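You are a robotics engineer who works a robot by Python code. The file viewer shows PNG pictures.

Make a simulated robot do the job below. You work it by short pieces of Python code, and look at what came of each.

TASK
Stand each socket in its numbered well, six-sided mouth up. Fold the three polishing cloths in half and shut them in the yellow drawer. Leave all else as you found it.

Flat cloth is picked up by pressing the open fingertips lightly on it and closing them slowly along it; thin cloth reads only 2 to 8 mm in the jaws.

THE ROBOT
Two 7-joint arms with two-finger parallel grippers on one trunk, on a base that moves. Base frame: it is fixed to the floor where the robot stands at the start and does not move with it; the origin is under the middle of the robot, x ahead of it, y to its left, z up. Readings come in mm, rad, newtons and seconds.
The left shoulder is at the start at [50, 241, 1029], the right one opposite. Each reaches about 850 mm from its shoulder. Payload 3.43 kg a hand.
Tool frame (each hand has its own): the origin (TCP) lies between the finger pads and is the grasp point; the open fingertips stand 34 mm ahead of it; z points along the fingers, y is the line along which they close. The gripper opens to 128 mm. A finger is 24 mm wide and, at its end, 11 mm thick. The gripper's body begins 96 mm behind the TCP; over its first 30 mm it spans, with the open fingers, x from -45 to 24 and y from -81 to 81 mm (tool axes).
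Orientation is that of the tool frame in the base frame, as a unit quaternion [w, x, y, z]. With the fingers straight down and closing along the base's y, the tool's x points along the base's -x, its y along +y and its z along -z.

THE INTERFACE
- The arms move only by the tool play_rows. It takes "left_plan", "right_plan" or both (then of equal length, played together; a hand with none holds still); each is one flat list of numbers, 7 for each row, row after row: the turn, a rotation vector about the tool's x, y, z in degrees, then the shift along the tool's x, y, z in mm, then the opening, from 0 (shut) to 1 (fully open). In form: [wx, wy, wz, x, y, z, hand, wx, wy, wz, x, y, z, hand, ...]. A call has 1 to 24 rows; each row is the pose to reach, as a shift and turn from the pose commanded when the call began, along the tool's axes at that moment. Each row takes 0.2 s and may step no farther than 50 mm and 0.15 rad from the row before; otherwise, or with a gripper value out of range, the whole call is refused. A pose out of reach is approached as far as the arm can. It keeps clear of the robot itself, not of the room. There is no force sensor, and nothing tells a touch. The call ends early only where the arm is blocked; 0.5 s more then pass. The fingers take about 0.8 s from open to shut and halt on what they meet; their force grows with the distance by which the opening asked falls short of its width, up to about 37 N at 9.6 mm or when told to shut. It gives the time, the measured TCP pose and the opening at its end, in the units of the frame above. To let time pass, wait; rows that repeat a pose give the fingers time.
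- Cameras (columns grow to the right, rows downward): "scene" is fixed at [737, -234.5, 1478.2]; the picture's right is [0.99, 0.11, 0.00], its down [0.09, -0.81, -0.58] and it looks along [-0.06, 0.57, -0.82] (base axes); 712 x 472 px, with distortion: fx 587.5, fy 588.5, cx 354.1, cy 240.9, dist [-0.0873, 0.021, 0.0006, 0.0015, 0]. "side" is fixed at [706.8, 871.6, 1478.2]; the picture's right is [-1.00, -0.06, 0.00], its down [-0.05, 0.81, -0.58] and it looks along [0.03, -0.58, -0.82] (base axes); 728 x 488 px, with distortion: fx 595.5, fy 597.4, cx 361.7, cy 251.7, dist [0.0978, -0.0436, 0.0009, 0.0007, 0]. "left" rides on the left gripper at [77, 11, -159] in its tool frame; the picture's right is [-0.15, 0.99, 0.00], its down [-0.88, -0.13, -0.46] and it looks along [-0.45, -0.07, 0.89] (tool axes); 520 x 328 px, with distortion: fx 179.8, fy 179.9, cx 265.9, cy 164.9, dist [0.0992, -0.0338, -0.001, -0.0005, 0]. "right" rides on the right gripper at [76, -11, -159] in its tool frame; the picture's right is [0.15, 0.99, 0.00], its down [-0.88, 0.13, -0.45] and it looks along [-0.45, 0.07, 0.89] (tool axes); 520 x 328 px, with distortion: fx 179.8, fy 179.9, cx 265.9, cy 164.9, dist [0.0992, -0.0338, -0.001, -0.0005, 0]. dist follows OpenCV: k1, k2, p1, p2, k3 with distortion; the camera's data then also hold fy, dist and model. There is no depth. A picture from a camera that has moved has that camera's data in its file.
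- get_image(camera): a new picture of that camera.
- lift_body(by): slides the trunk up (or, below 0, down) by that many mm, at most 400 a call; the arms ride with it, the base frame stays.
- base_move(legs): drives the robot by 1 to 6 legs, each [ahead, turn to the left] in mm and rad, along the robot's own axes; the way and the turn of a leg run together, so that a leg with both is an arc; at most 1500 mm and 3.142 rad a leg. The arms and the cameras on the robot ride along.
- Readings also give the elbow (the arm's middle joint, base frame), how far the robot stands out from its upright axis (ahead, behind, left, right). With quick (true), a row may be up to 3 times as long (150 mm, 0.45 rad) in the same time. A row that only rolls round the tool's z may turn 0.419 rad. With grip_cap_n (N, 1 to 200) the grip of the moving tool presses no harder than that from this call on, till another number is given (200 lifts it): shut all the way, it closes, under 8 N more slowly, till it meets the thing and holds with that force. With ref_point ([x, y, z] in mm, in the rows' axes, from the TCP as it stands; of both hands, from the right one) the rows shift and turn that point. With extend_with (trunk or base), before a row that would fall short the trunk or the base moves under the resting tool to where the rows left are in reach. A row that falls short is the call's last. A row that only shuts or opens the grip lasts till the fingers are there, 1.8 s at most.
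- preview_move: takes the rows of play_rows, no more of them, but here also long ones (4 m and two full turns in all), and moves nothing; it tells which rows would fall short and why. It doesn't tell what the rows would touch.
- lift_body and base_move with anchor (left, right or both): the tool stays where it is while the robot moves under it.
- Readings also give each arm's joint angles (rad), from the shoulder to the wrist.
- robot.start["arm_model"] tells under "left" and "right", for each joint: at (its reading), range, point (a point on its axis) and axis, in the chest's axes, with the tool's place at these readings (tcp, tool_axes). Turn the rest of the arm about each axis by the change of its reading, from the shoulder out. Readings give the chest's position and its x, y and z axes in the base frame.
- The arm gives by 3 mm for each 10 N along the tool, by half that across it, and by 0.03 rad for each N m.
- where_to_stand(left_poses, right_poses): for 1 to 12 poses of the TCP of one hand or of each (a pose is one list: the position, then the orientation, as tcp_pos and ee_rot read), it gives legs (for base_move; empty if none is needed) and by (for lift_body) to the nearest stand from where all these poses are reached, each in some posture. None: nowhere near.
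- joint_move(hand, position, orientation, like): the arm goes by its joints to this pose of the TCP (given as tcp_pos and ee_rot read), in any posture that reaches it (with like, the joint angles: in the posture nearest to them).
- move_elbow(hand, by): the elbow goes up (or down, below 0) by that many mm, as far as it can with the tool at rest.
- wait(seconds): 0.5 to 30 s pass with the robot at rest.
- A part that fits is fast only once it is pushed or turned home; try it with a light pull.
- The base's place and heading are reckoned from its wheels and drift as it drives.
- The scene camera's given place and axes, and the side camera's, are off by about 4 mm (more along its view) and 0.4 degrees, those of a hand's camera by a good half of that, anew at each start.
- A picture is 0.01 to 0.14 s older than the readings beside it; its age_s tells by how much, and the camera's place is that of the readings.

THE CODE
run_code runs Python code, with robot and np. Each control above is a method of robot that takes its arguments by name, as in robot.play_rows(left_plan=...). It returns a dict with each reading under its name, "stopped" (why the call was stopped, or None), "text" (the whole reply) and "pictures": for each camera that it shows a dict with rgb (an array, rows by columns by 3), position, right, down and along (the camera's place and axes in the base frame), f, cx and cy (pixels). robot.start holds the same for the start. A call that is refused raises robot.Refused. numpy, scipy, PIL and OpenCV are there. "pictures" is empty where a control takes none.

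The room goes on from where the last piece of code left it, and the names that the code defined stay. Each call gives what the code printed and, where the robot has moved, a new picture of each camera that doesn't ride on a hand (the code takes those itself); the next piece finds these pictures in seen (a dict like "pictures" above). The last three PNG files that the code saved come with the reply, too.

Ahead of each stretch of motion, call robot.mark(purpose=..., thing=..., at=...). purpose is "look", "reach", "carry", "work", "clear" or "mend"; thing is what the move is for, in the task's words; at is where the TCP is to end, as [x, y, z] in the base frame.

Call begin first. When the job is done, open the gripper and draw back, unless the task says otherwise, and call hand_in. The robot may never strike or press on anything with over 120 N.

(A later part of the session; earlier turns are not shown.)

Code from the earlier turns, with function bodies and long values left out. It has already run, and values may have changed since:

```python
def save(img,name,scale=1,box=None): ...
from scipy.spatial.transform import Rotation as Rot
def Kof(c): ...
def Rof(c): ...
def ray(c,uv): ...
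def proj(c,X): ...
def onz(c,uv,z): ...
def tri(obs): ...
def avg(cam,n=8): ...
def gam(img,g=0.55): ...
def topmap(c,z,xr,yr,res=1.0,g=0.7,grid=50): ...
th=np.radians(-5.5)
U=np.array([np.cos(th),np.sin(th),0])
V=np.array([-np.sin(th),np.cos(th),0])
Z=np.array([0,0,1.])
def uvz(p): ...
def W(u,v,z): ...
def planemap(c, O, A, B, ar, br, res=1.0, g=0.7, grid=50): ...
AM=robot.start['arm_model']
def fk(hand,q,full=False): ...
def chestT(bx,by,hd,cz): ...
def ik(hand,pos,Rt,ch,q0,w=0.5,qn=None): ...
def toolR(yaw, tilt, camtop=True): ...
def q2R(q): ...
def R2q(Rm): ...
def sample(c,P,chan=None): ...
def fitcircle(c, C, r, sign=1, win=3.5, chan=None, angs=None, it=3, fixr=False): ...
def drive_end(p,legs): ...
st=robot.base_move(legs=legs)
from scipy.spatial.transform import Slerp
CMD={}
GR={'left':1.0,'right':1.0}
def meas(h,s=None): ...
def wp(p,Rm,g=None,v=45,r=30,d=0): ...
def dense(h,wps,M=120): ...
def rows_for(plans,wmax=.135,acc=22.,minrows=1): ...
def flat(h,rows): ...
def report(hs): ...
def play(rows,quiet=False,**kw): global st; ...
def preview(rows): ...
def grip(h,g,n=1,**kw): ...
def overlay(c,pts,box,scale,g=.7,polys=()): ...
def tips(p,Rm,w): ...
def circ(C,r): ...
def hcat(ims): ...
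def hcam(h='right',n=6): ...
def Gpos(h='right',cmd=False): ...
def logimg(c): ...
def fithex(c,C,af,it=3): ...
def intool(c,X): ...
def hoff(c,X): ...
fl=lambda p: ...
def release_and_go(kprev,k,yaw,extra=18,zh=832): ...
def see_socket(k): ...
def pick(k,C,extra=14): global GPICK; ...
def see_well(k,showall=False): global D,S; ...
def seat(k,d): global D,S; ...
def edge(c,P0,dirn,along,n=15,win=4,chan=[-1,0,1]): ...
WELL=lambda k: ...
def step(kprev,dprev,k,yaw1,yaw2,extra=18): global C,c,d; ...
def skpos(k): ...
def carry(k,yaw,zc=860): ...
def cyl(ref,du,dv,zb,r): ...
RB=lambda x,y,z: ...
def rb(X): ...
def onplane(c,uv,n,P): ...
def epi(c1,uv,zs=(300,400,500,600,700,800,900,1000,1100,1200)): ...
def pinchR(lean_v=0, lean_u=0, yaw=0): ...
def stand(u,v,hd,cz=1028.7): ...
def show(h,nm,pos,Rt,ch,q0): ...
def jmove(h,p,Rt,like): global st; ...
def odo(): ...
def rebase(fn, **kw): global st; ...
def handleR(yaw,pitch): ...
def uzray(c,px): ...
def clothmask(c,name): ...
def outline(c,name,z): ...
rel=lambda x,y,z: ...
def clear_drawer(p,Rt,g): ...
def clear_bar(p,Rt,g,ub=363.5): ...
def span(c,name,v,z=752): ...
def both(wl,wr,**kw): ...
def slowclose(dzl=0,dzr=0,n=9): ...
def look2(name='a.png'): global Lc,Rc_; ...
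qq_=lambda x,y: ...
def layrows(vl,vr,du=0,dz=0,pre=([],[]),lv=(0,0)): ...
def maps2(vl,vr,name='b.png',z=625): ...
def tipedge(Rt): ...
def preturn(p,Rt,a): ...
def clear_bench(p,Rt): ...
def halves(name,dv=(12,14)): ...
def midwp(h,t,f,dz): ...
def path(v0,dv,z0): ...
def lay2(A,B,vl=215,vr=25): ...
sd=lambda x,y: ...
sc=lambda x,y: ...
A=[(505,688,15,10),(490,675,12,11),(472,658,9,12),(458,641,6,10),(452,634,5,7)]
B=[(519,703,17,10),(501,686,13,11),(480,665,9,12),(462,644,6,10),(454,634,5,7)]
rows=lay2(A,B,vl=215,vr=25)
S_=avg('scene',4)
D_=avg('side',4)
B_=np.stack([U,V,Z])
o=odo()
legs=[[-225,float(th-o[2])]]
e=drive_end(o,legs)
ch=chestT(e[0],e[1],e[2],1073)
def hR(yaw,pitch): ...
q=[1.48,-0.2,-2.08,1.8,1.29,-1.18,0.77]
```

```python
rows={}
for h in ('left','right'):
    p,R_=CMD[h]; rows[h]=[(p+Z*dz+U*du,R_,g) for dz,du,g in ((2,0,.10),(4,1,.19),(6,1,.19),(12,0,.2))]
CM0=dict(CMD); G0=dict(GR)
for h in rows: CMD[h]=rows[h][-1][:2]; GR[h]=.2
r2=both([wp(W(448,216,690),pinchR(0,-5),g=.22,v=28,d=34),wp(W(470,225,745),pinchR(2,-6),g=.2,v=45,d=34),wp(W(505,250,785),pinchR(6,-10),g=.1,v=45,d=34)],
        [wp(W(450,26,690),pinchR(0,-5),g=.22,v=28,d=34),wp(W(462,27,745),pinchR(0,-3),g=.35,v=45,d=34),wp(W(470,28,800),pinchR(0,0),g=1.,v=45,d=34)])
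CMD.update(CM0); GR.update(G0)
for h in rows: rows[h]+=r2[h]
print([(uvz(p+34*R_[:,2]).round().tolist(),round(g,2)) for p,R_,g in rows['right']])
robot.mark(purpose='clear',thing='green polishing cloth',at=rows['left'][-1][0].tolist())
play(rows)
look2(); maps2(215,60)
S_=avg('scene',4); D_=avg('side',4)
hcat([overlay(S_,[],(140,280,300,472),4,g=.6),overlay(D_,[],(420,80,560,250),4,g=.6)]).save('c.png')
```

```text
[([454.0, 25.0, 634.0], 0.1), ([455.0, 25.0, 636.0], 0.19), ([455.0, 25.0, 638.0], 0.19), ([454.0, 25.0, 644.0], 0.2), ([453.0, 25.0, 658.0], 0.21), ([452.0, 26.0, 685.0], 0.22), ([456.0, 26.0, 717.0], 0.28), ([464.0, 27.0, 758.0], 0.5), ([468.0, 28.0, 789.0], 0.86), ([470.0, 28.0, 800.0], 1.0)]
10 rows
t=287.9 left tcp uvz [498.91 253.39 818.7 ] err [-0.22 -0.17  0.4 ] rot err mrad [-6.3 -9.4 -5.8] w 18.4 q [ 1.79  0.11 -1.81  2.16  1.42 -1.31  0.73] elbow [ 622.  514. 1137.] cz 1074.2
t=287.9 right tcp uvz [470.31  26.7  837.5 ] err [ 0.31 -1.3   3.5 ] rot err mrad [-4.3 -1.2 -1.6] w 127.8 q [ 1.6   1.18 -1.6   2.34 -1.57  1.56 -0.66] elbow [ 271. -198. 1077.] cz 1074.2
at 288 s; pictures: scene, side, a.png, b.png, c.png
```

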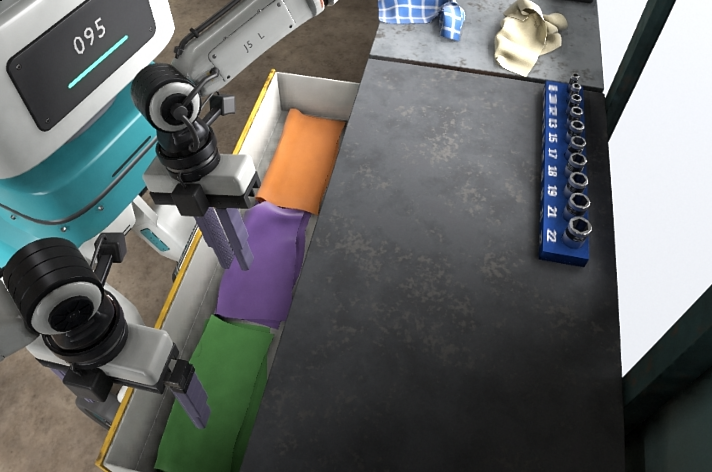

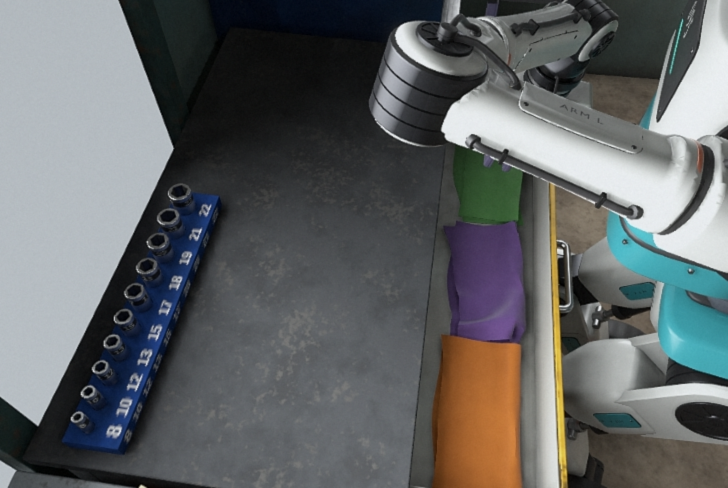

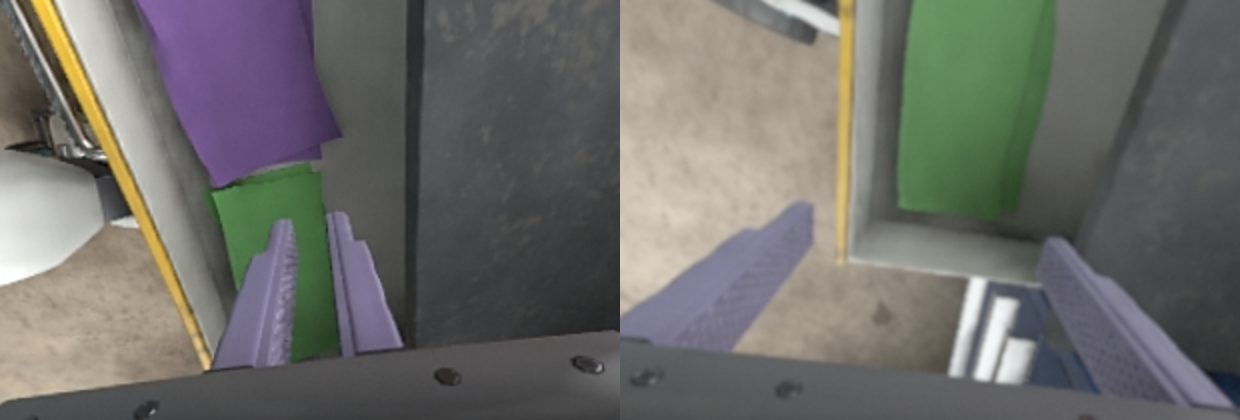

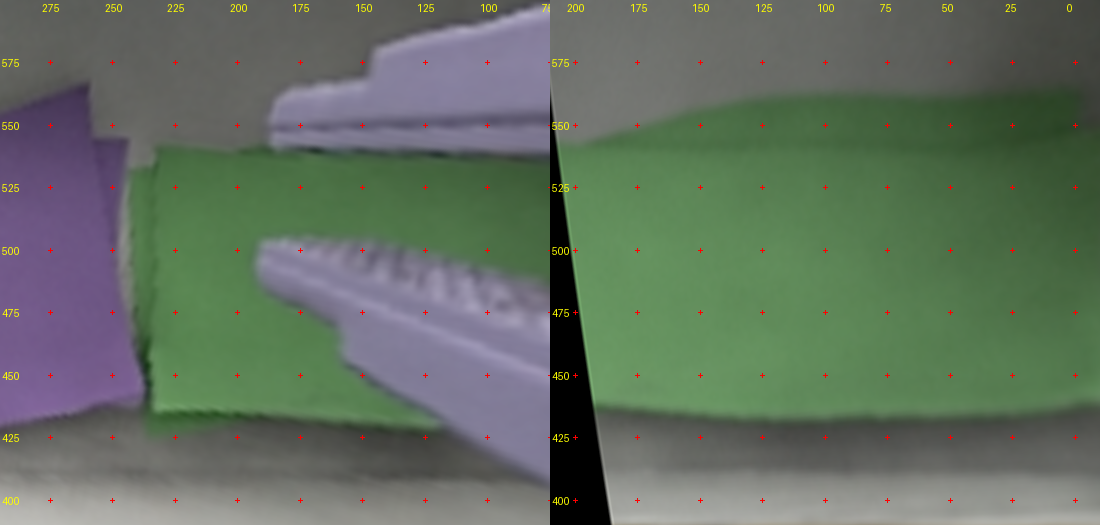

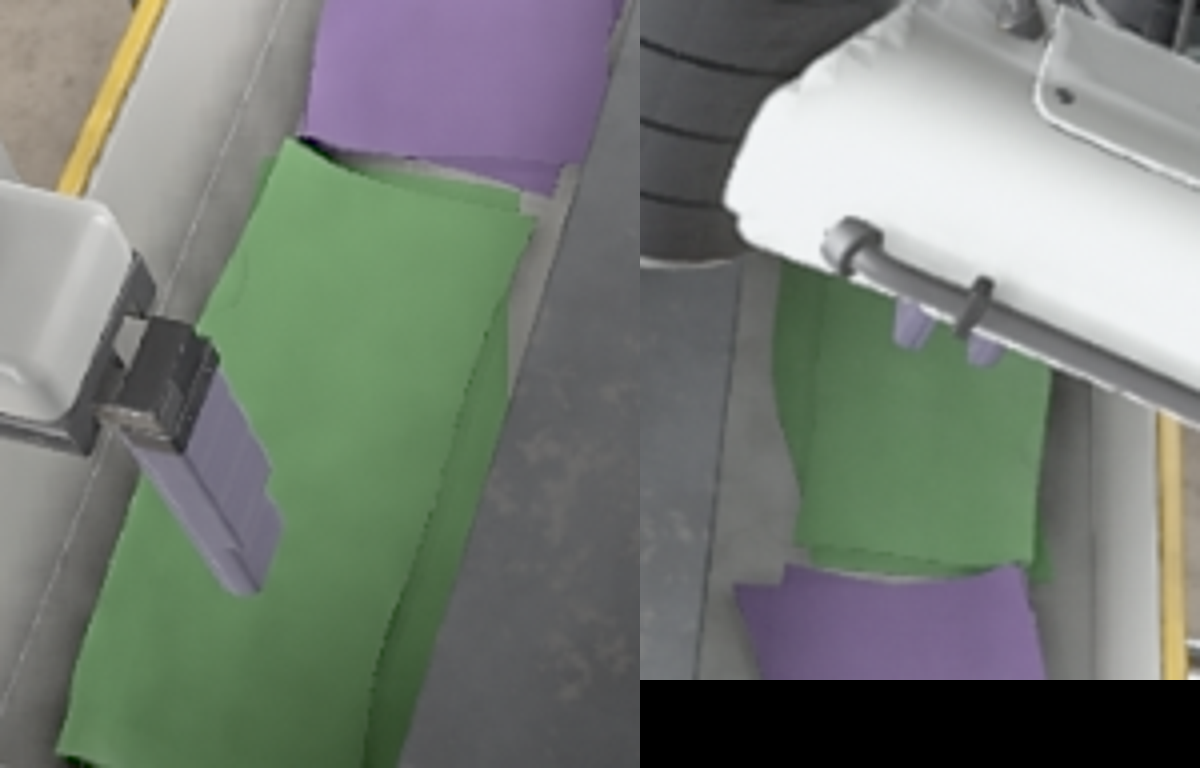

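```python
o=odo(); legs=[[-225,float(th-o[2])]]
Rp=handleR(28,28)
robot.mark(purpose='reach',thing='yellow drawer',at=(W(385,447,665)-34*Rp[:,2]).tolist())
rebase(robot.base_move,legs=legs)
S_=avg('scene',5); D_=avg('side',5)
hcat([planemap(S_,W(0,0,626),V,U,(760,-60),(640,340),.7,g=.7,grid=50)]).save('a.png')
hcat([planemap(D_,W(0,0,626),V,U,(760,-60),(640,340),.7,g=.6,grid=50)]).save('b.png')
Lc=hcam('left',3); Rc_=hcam('right',3)
hcat([overlay(Lc,[],(0,0,520,328),1,g=.8),overlay(Rc_,[],(0,0,520,328),1,g=.7)]).save('c.png')
```

```text
stopped None base uv [ -3.94 379.97] heading 0.4
t=289.9 left tcp uvz [294.88 355.5  818.  ] err [ 0.   -0.16 -0.3 ] rot err mrad [-3.  -7.8  5.5] w 13.0 q [ 1.79  0.11 -1.81  2.15  1.42 -1.31  0.74] elbow [ 348.  638. 1136.] cz 1074.2
t=289.9 right tcp uvz [323.61 129.21 837.4 ] err [ 0.36 -0.8   3.4 ] rot err mrad [-1.5  1.3 -1.8] w 127.8 q [ 1.6   1.18 -1.6   2.33 -1.57  1.56 -0.66] elbow [ 187. -138. 1077.] cz 1074.2
at 290 s; pictures: scene, side, a.png, b.png, c.png
```

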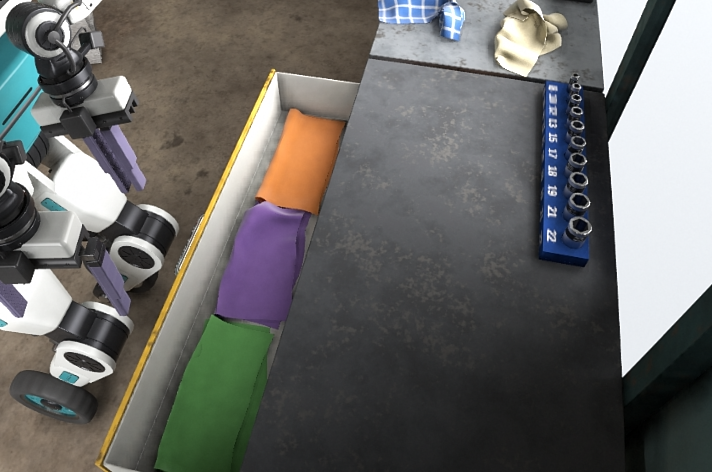

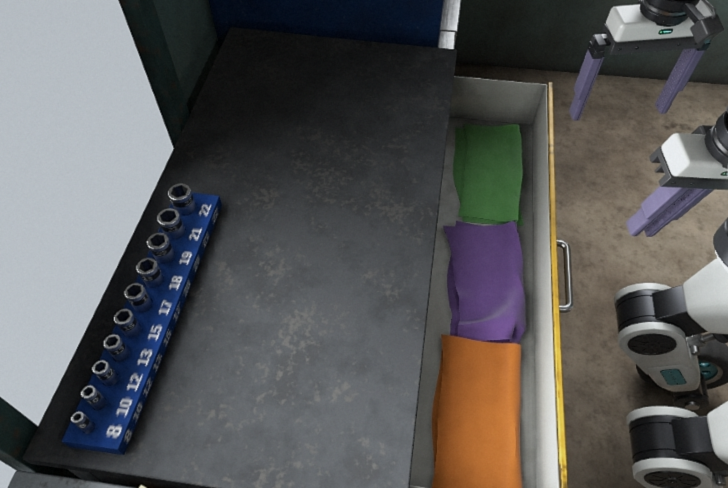

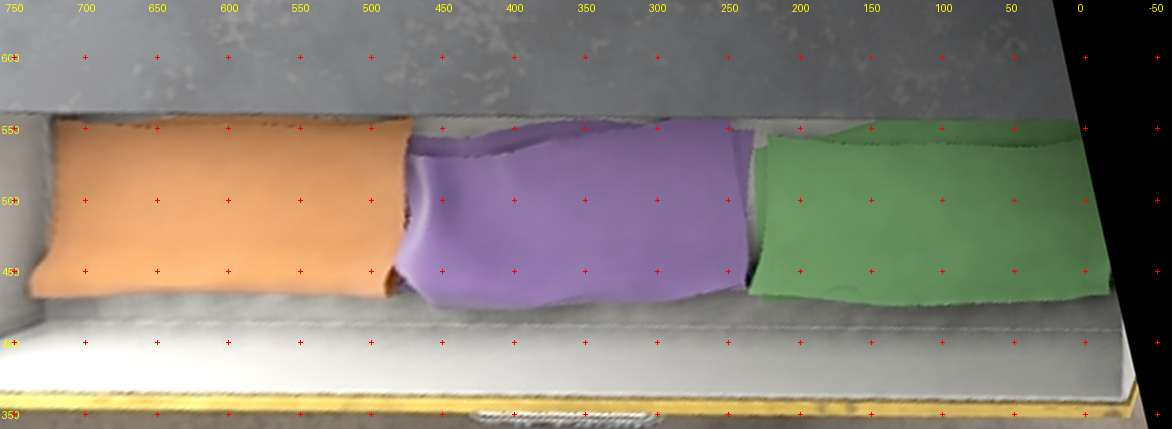

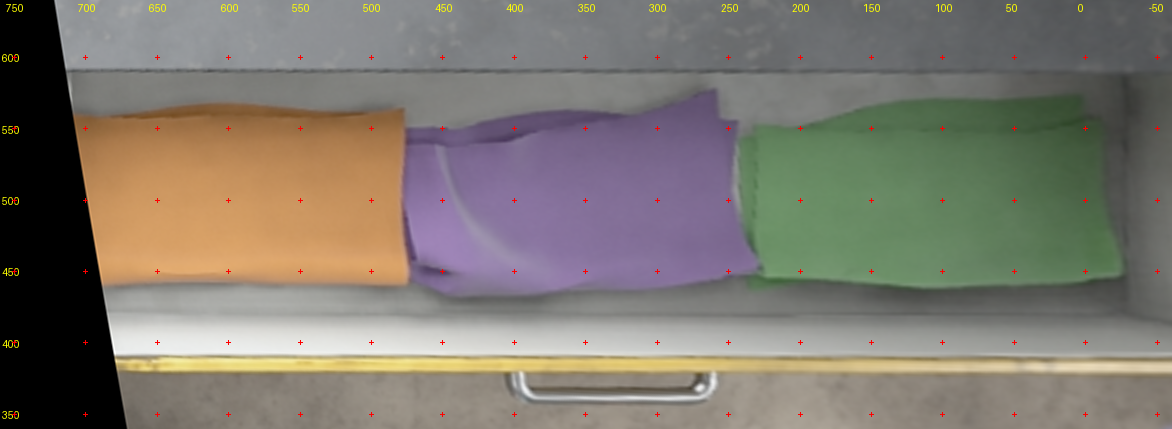

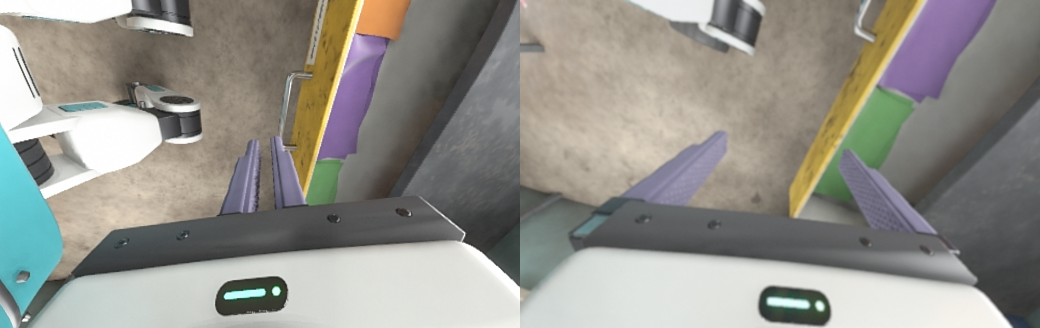

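```python
S_=avg('scene',8); D_=avg('side',8); Lc=hcam('left',6)
hcat([overlay(S_,[],(225,180,325,260),6,g=.7),overlay(D_,[],(440,275,540,355),6,g=.6)]).save('a.png')
overlay(Lc,[],(320,10,420,110),7,g=.8).save('b.png')
```

```text
at 290 s; pictures: a.png, b.png
```

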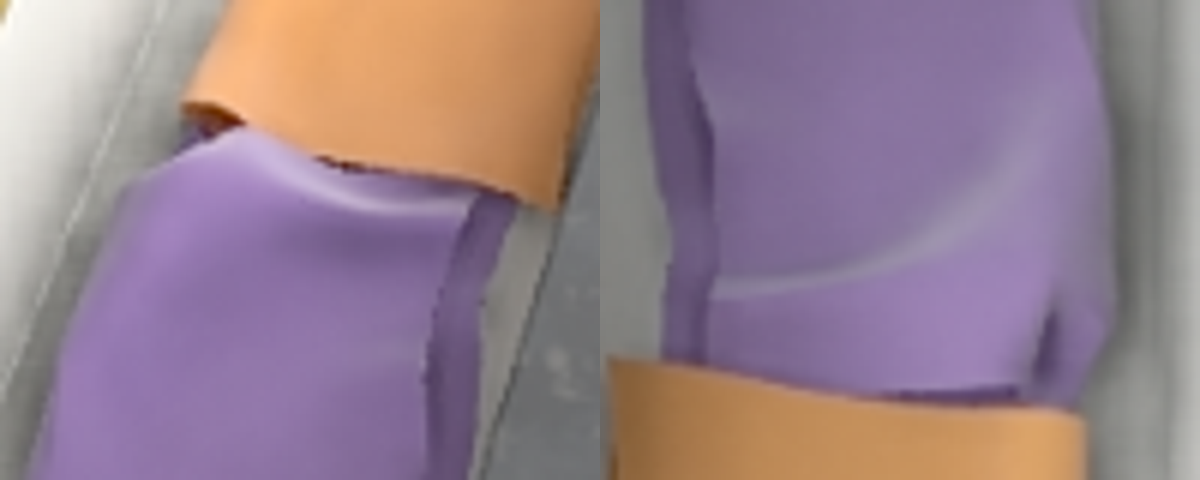

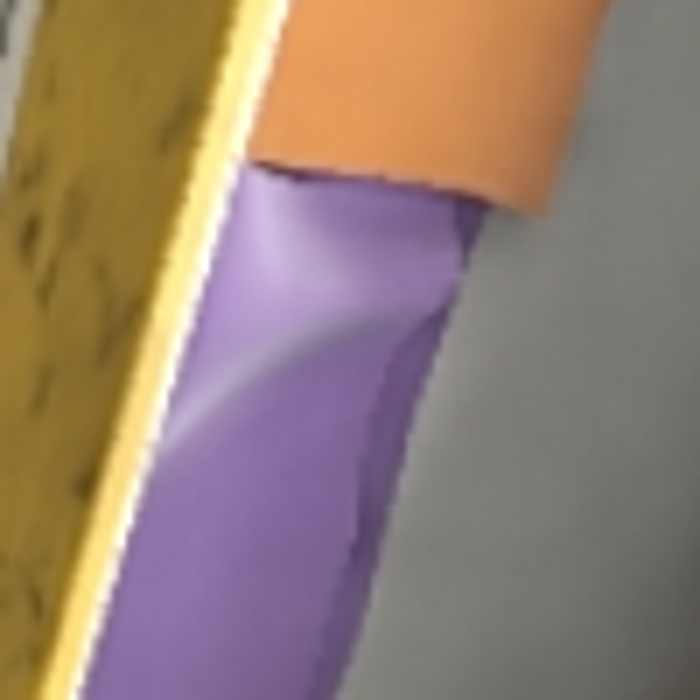

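```python
hcat([planemap(Lc,W(0,0,724),V,U,(560,240),(440,340),.4,g=.8,grid=20)]).save('a.png')
hcat([planemap(Lc,W(396,0,0),V,Z,(560,240),(740,600),.4,g=.8,grid=20)]).save('b.png')
hcat([planemap(Lc,W(0,0,751),V,U,(460,140),(630,540),.4,g=.8,grid=20)]).save('c.png')
o=odo(); ch=chestT(o[0],o[1],o[2],1074)
Rp=handleR(28,28)
R0_=CMD['left'][1]; sl=Slerp([0,1],Rot.from_matrix([R0_,Rp]))
wl=[wp(W(352,385,715),sl([.45]).as_matrix()[0],g=0.,v=45,r=40,d=34),wp(W(372,447,668),Rp,g=0.,v=40,d=34)]
rows=rows_for({'left':wl})
q=st['left_joint angles']
for p,R_,g in rows['left']:
    q=show('left',str(uvz(p+34*R_[:,2]).round()),p,R_,ch,q)
preview(rows)
```

```text
left [306. 356. 779.] [ 1.78  0.12 -1.84  2.17  1.37 -1.3   0.74] 0.0 elbow [ 349.  641. 1134.] wrist(chest) [249.  -7. -33.]
left [316. 363. 765.] [ 1.77  0.13 -1.91  2.23  1.2  -1.28  0.79] 0.0 elbow [ 349.  645. 1128.] wrist(chest) [238.   8. -53.]
left [329. 371. 746.] [ 1.73  0.14 -2.01  2.29  0.97 -1.29  0.85] 0.0 elbow [ 351.  650. 1116.] wrist(chest) [226.  27. -83.]
left [341. 380. 729.] [ 1.69  0.16 -2.13  2.33  0.72 -1.31  0.9 ] 0.0 elbow [ 352.  655. 1099.] wrist(chest) [ 215.   48. -114.]
left [351. 390. 715.] [ 1.64  0.17 -2.25  2.36  0.48 -1.35  0.95] 0.0 elbow [ 352.  662. 1081.] wrist(chest) [ 204.   71. -145.]
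left [357. 400. 704.] [ 1.59  0.19 -2.36  2.36  0.25 -1.4   0.98] 0.0 elbow [ 351.  668. 1065.] wrist(chest) [ 193.   93. -172.]
left [361. 411. 695.] [ 1.54  0.2  -2.49  2.35  0.03 -1.45  1.01] 0.0 elbow [ 350.  674. 1048.] wrist(chest) [ 184.  117. -200.]
left [365. 422. 686.] [ 1.42  0.31 -2.54  2.32 -0.23 -1.47  0.92] 0.0 elbow [ 337.  708. 1014.] wrist(chest) [ 176.  141. -229.]
left [369. 434. 678.] [ 1.3   0.46 -2.54  2.26 -0.48 -1.43  0.82] 0.0 elbow [312. 750. 981.] wrist(chest) [ 170.  165. -259.]
left [371. 443. 671.] [ 1.21  0.55 -2.54  2.2  -0.68 -1.38  0.79] 0.0 elbow [292. 774. 964.] wrist(chest) [ 167.  185. -284.]
left [372. 447. 668.] [ 1.19  0.57 -2.54  2.17 -0.75 -1.37  0.79] 0.0 elbow [285. 781. 959.] wrist(chest) [ 167.  193. -294.]
11 rows: every row is in reach
at 290 s; pictures: scene, side, a.png, b.png, c.png
```

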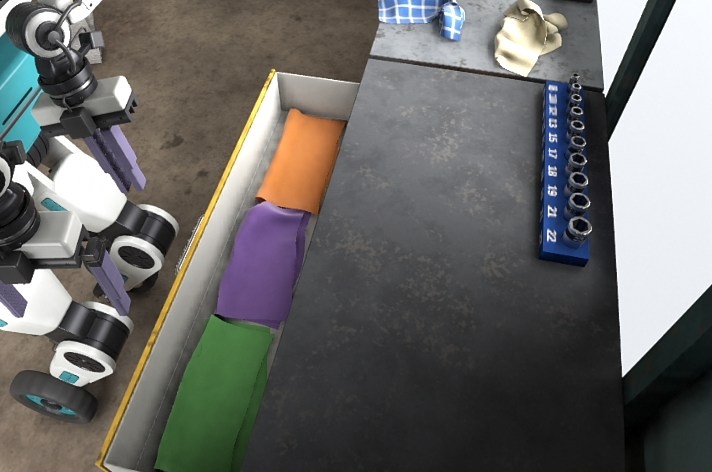

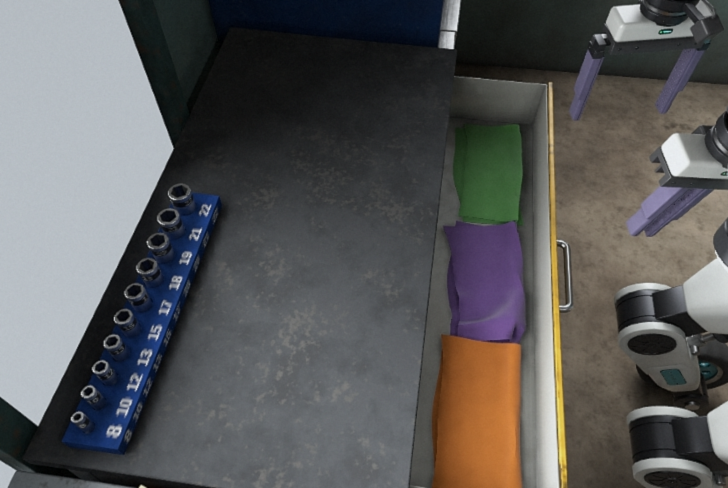

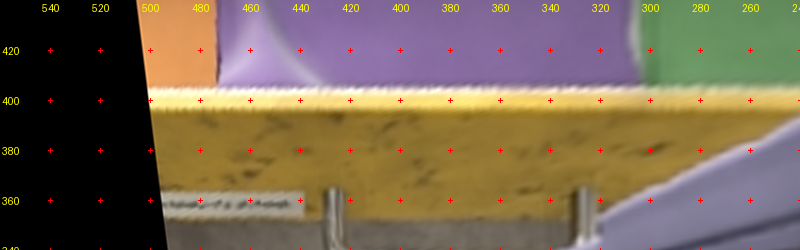

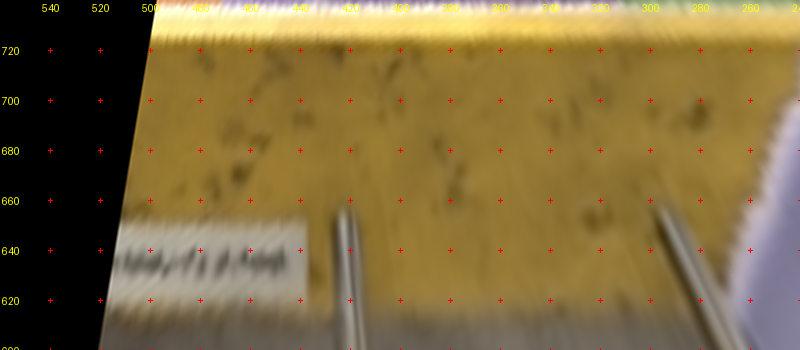

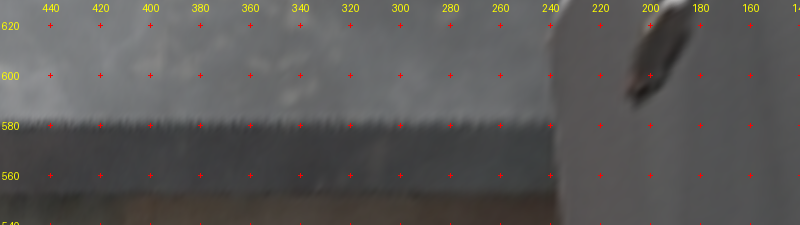

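```python
wl=[wp(W(350,388,720),sl([.45]).as_matrix()[0],g=0.,v=45,r=40,d=34),wp(W(368,447,673),Rp,g=0.,v=40,r=12,d=34),wp(W(394,447,672),Rp,v=9,r=0,d=34),wp(W(420,447,672),Rp,v=16,r=0,d=34),wp(W(585,447,672),Rp,v=26,r=0,d=34),wp(W(608,447,672),Rp,v=10,d=34)]
rows=rows_for({'left':wl},acc=12)
print([uvz(p+34*R_[:,2]).round().tolist() for p,R_,g in rows['left']])
r=preview(rows)
if 'every row' in r['text']:
    k=[i for i,(p,R_,g) in enumerate(rows['left']) if uvz(p+34*R_[:,2])[0]>378][0]
    robot.mark(purpose='reach',thing='yellow drawer',at=rows['left'][k][0].tolist())
    play({'left':rows['left'][:k+1]})
    Lc=hcam('left',3); overlay(Lc,[W(396,447,672),W(396,422,647.5),W(396,447,724)],(110,30,420,260),3,g=.8).save('a.png')
```

```text
[[305.0, 356.0, 781.0], [311.0, 361.0, 772.0], [322.0, 368.0, 758.0], [335.0, 377.0, 740.0], [345.0, 389.0, 724.0], [352.0, 399.0, 712.0], [358.0, 410.0, 702.0], [361.0, 421.0, 693.0], [365.0, 433.0, 684.0], [367.0, 441.0, 677.0], [370.0, 445.0, 675.0], [378.0, 447.0, 673.0], [387.0, 447.0, 672.0], [396.0, 447.0, 672.0], [411.0, 447.0, 672.0], [428.0, 447.0, 672.0], [453.0, 447.0, 672.0], [479.0, 447.0, 672.0], [506.0, 447.0, 672.0], [532.0, 447.0, 672.0], [558.0, 447.0, 672.0], [579.0, 447.0, 672.0], [591.0, 447.0, 672.0], [601.0, 447.0, 672.0], [608.0, 447.0, 672.0]]
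25 rows: every row is in reach
13 rows
t=293.2 left tcp uvz [360.31 463.77 686.2 ] err [ 0.25  0.81 -0.18] rot err mrad [  0.3 -10.1   7.3] w 0.0 q [ 1.2   0.59 -2.5   2.16 -0.73 -1.32  0.78] elbow [283. 787. 965.] cz 1074.1
at 293 s; pictures: scene, side, a.png
```

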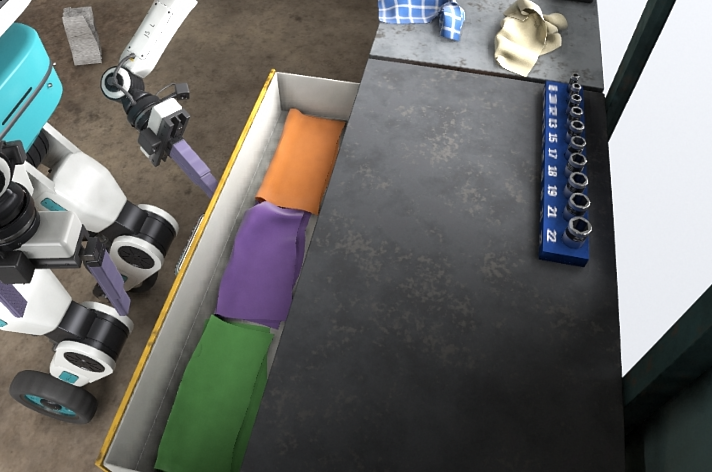

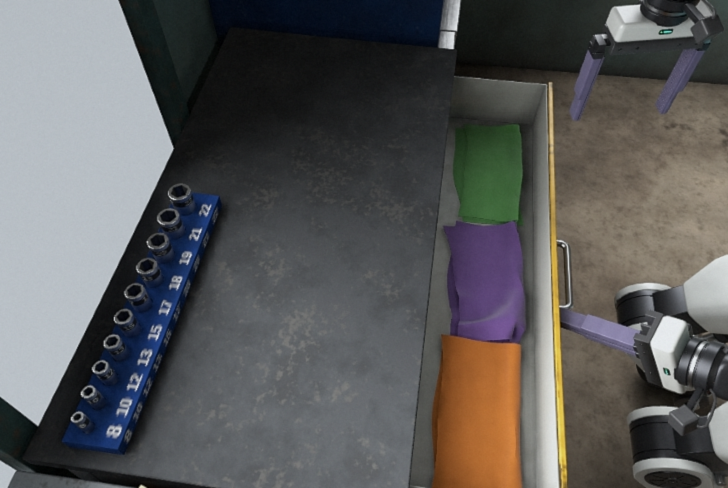

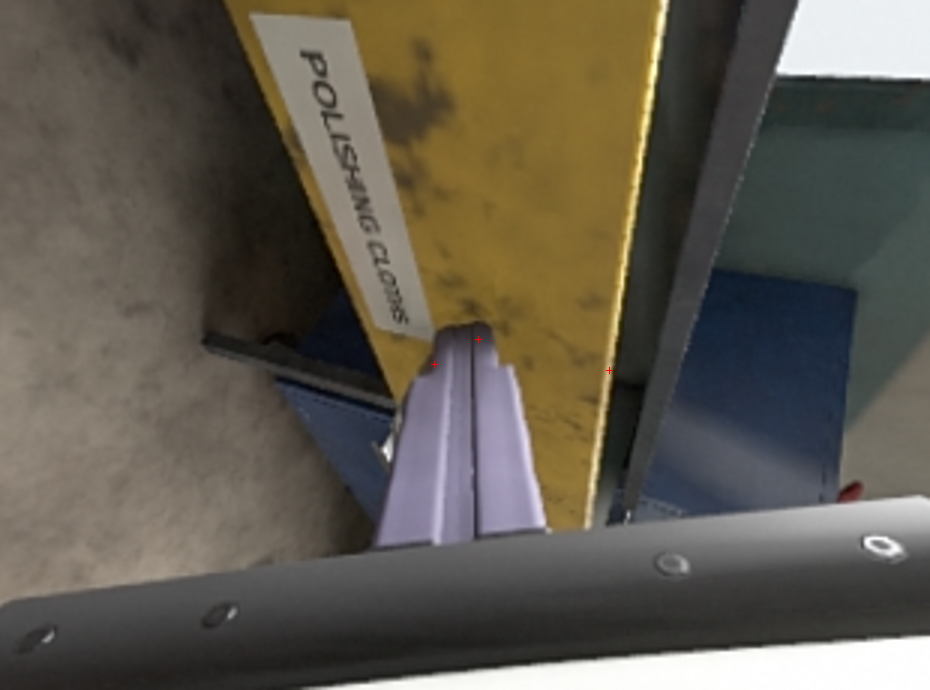

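```python
rows=rows_for({'left':[wp(W(396,447,672),Rp,v=8,r=0,d=34),wp(W(425,447,672),Rp,v=16,r=0,d=34),wp(W(585,447,672),Rp,v=26,r=0,d=34),wp(W(608,447,672),Rp,v=10,d=34)]},acc=10)
robot.mark(purpose='work',thing='yellow drawer',at=rows['left'][-1][0].tolist())
play(rows)
Lc=hcam('left',3); overlay(Lc,[W(586,447,751),W(586,447,730),W(626,447,724),W(626,600,724),W(626,600,614)],(60,0,460,260),3,g=.7).save('a.png')
```

```text
13 rows
t=296.0 left tcp uvz [581.01 463.92 687.5 ] err [-0.48  0.96  1.41] rot err mrad [ 2.2 -8.4  4.3] w 0.0 q [ 1.21  0.6  -2.04  1.58 -0.59 -0.59  0.78] elbow [288. 783. 971.] cz 1074.1
at 296 s; pictures: scene, side, a.png
```

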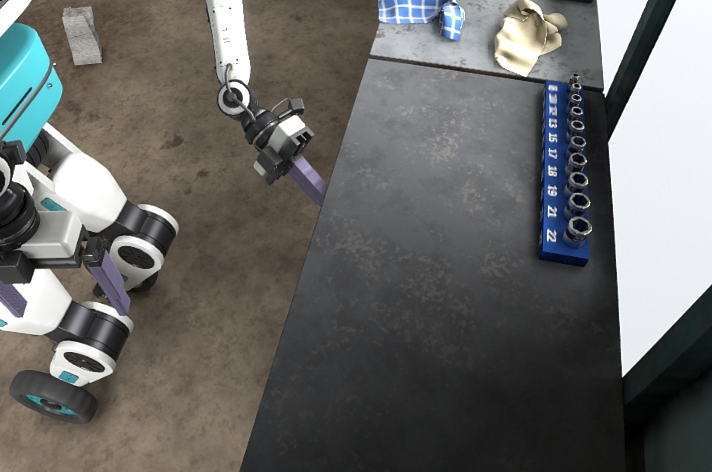

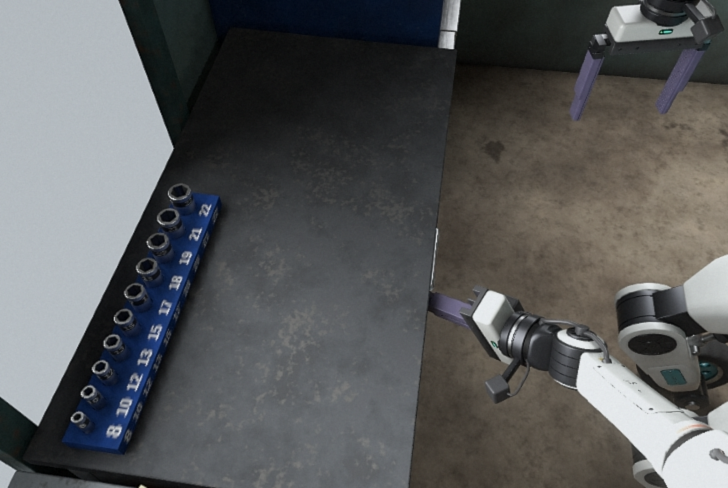

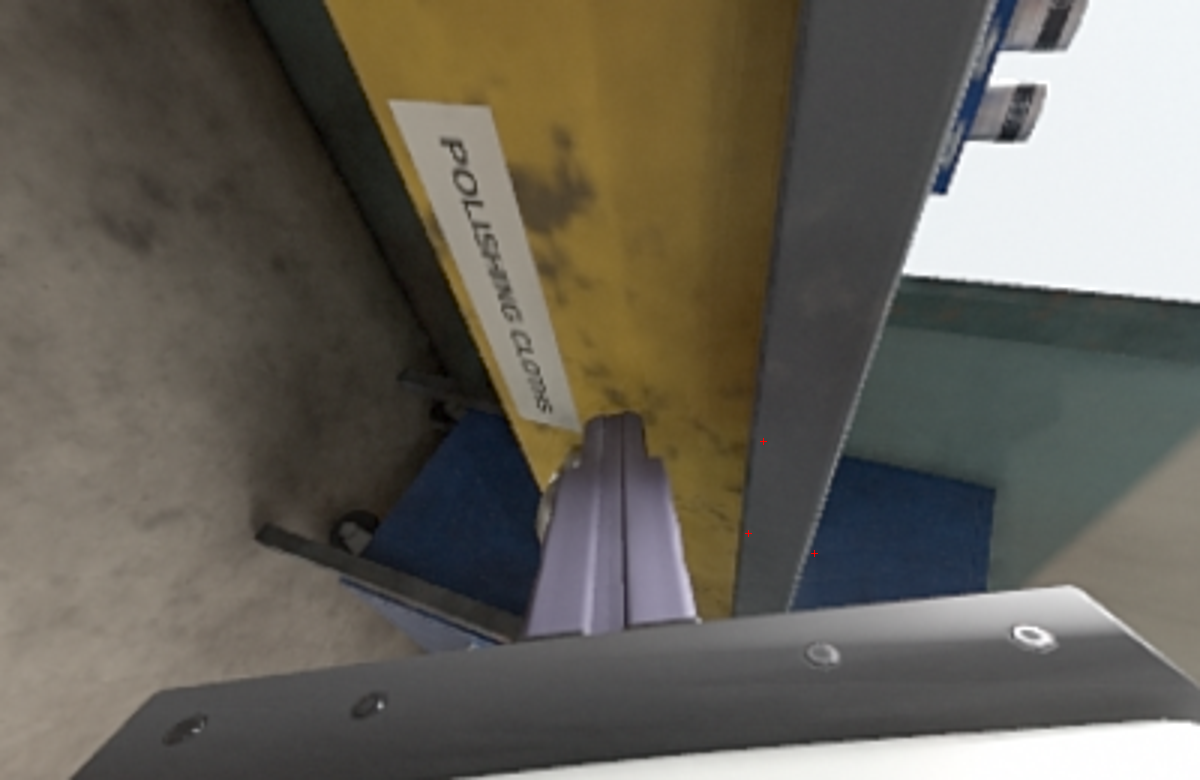

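```python
mk=lambda u:(W(u,447,672)-34*Rp[:,2],Rp,0.)
robot.mark(purpose='work',thing='yellow drawer',at=mk(624)[0].tolist())
play({'left':[mk(613),mk(618),mk(621.5),mk(624)]})
Lc2=hcam('left',3); overlay(Lc2,[],(60,0,460,260),3,g=.7).save('a.png')
```

```text
4 rows
t=297.2 left tcp uvz [590.63 464.15 687.6 ] err [-6.86  1.18  1.51] rot err mrad [ 1.4 -3.5 -0.6] w 0.0 q [ 1.2   0.59 -2.03  1.53 -0.59 -0.55  0.79] elbow [290. 780. 970.] cz 1074.1
at 297 s; pictures: scene, side, a.png
```

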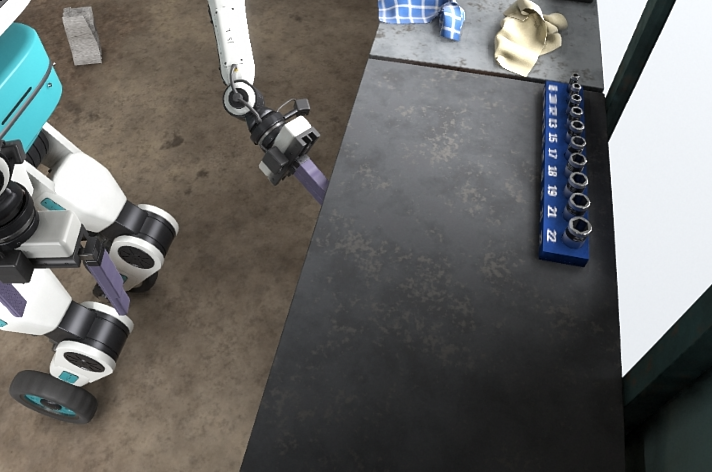

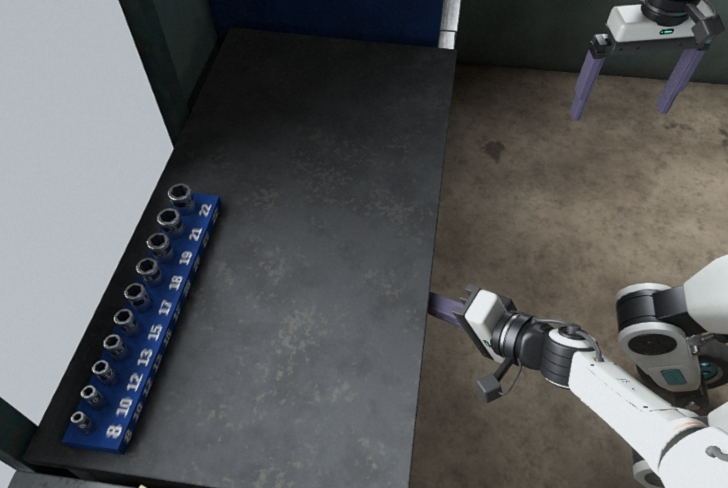

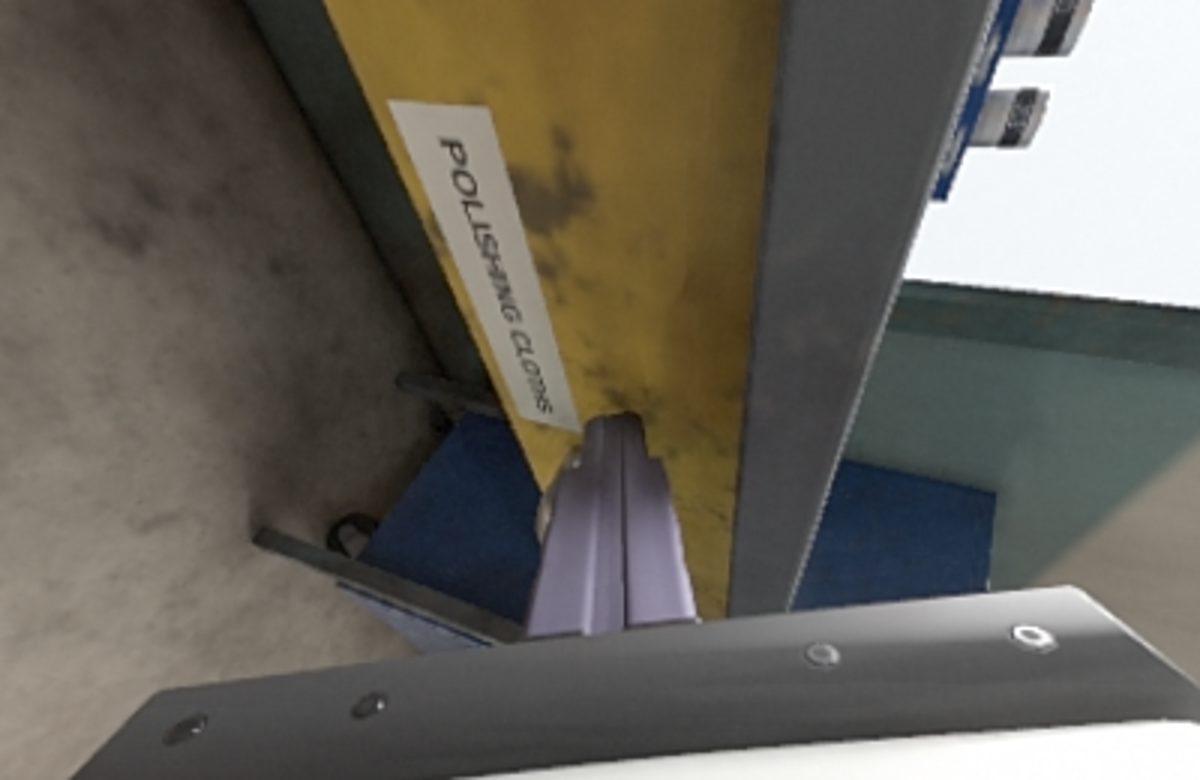

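```python
rows=rows_for({'left':[wp(W(595,449,673),Rp,g=0.,v=20,r=8,d=34),wp(W(540,462,682),Rp,g=.25,v=40,r=20,d=34),wp(W(430,480,690),Rp,g=1.,v=40,d=34)]},acc=14)
r=preview(rows)
robot.mark(purpose='clear',thing='yellow drawer',at=rows['left'][-1][0].tolist())
play(rows)
Lc=hcam('left',4); S_=avg('scene',6); D_=avg('side',6)
overlay(Lc,[],(0,0,520,328),2,g=.7).save('a.png')
P0=robot.start['pictures']; print(list(P0))
hcat([overlay(P0['side'],[],(0,0,728,488),1,g=.7),overlay(D_,[],(0,0,728,488),1,g=.7)]).save('b.png')
hcat([overlay(P0['scene'],[],(0,0,712,472),1,g=.7),overlay(S_,[],(0,0,712,472),1,g=.7)]).save('c.png')
```

```text
8 rows: every row is in reach
8 rows
t=299.9 left tcp uvz [403.97 496.5  704.3 ] err [0.48 0.54 0.21] rot err mrad [ 1.8 -7.4  5.7] w 127.4 q [ 1.07  0.91 -2.16  2.15 -0.76 -0.95  0.61] elbow [216. 857. 967.] cz 1074.2
['scene', 'right', 'left', 'side']
at 300 s; pictures: scene, side, a.png, b.png, c.png
```

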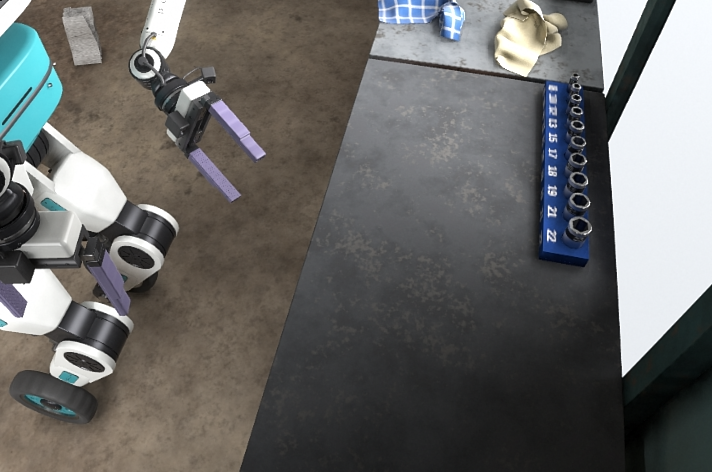

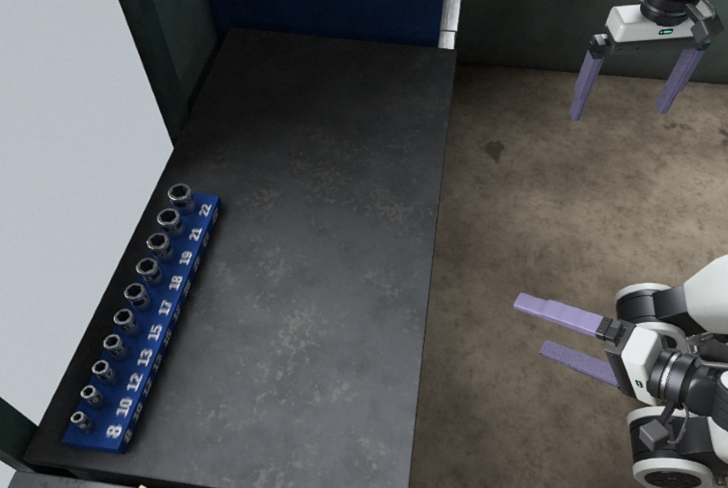

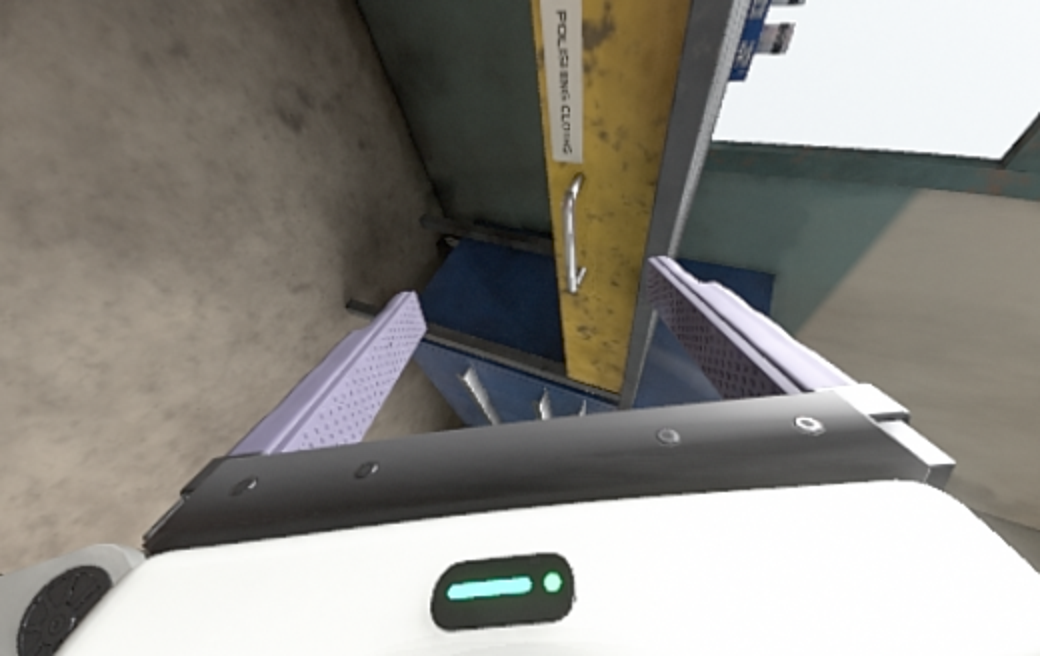

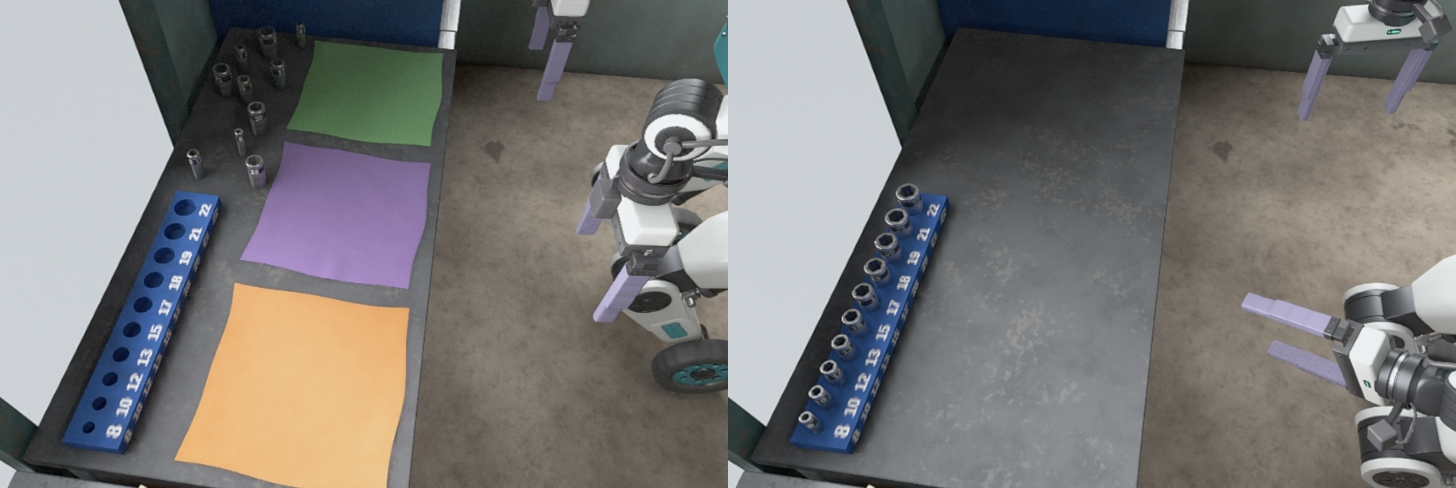

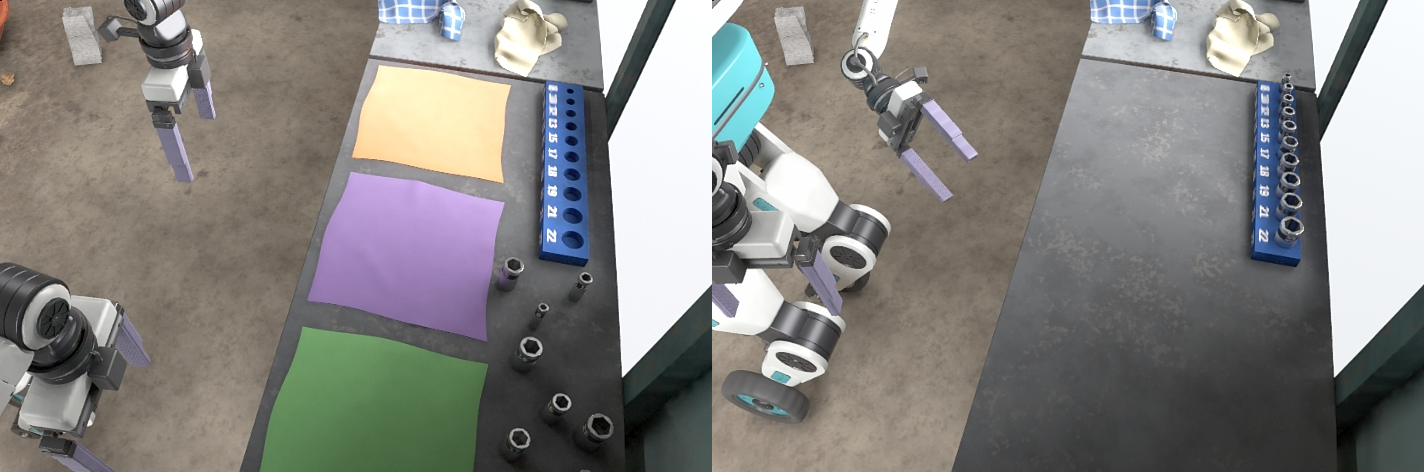

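```python
def onu(c,px,u):
    d=ray(c,np.array(px,float)); t=(u-c['position']@U)/(d@U); return uvz(c['position']+t*d)
a1=np.array([60+580/3-.33,430/3-.33]); a2=np.array([60+521/3-.33,418/3-.33])
b1=np.array([583/2-.25,163/2-.25]); b2=np.array([554/2-.25,160/2-.25])
for a_,b_ in ((a1,b1),(a2,b2)):
    X,e=tri([(Lc2,a_),(Lc,b_)]); print(uvz(X),e, onu(Lc2,a_,623), onu(Lc,b_,623))
hcat([planemap(Lc2,W(623,0,0),V,Z,(600,400),(740,600),.4,g=.7,grid=20),planemap(Lc,W(623,0,0),V,Z,(600,400),(740,600),.4,g=.7,grid=20)]).save('a.png')
hcat([overlay(S_,[],(530,65,610,275),4,g=.7),overlay(D_,[],(55,175,230,460),3,g=.6)]).save('b.png')
print(st['left_width'],st['right_width'])
```

```text
[624.31 440.69 652.03] [array([0.3, 0.2]), array([-0.2, -0.2])] [623.   442.73 652.63] [623.   441.26 652.93]
[622.62 441.12 623.78] [array([-0.1, -0.1]), array([0., 0.])] [623.   440.52 623.48] [623.   440.95 623.52]
127.4 127.8
at 300 s; pictures: a.png, b.png
```

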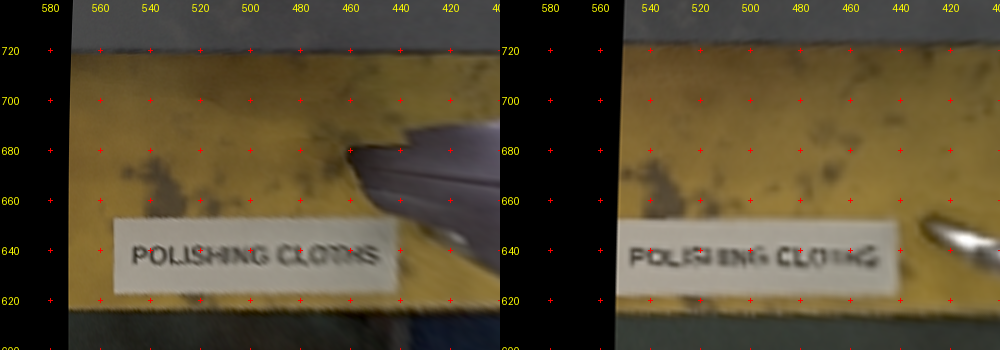

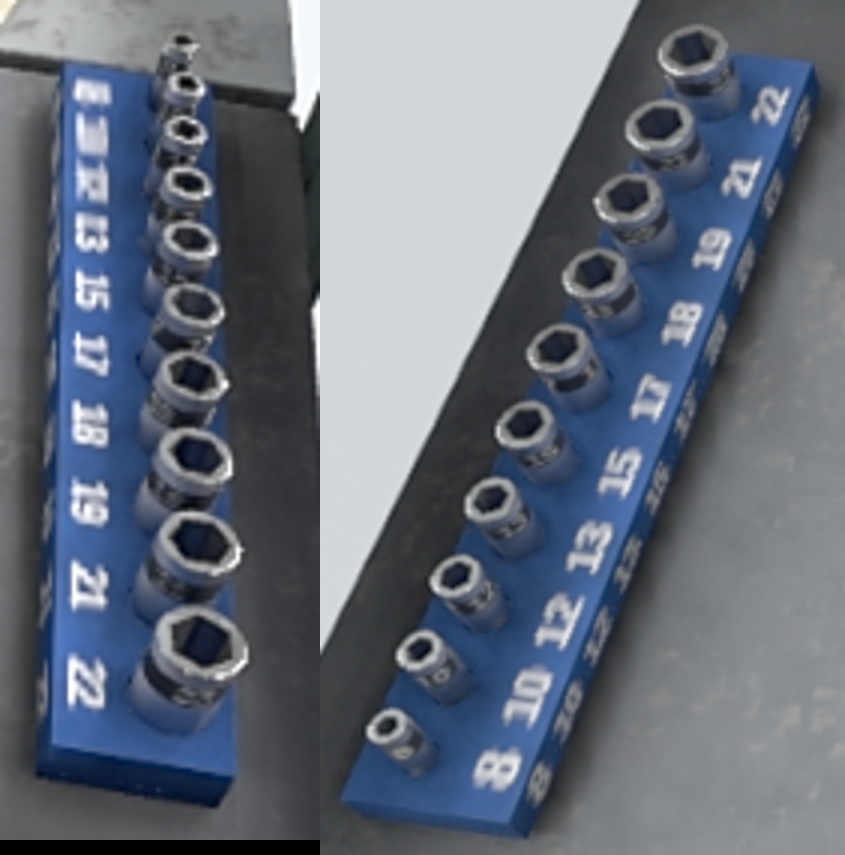

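Request:
hand_in()

```text
Handed in.
```

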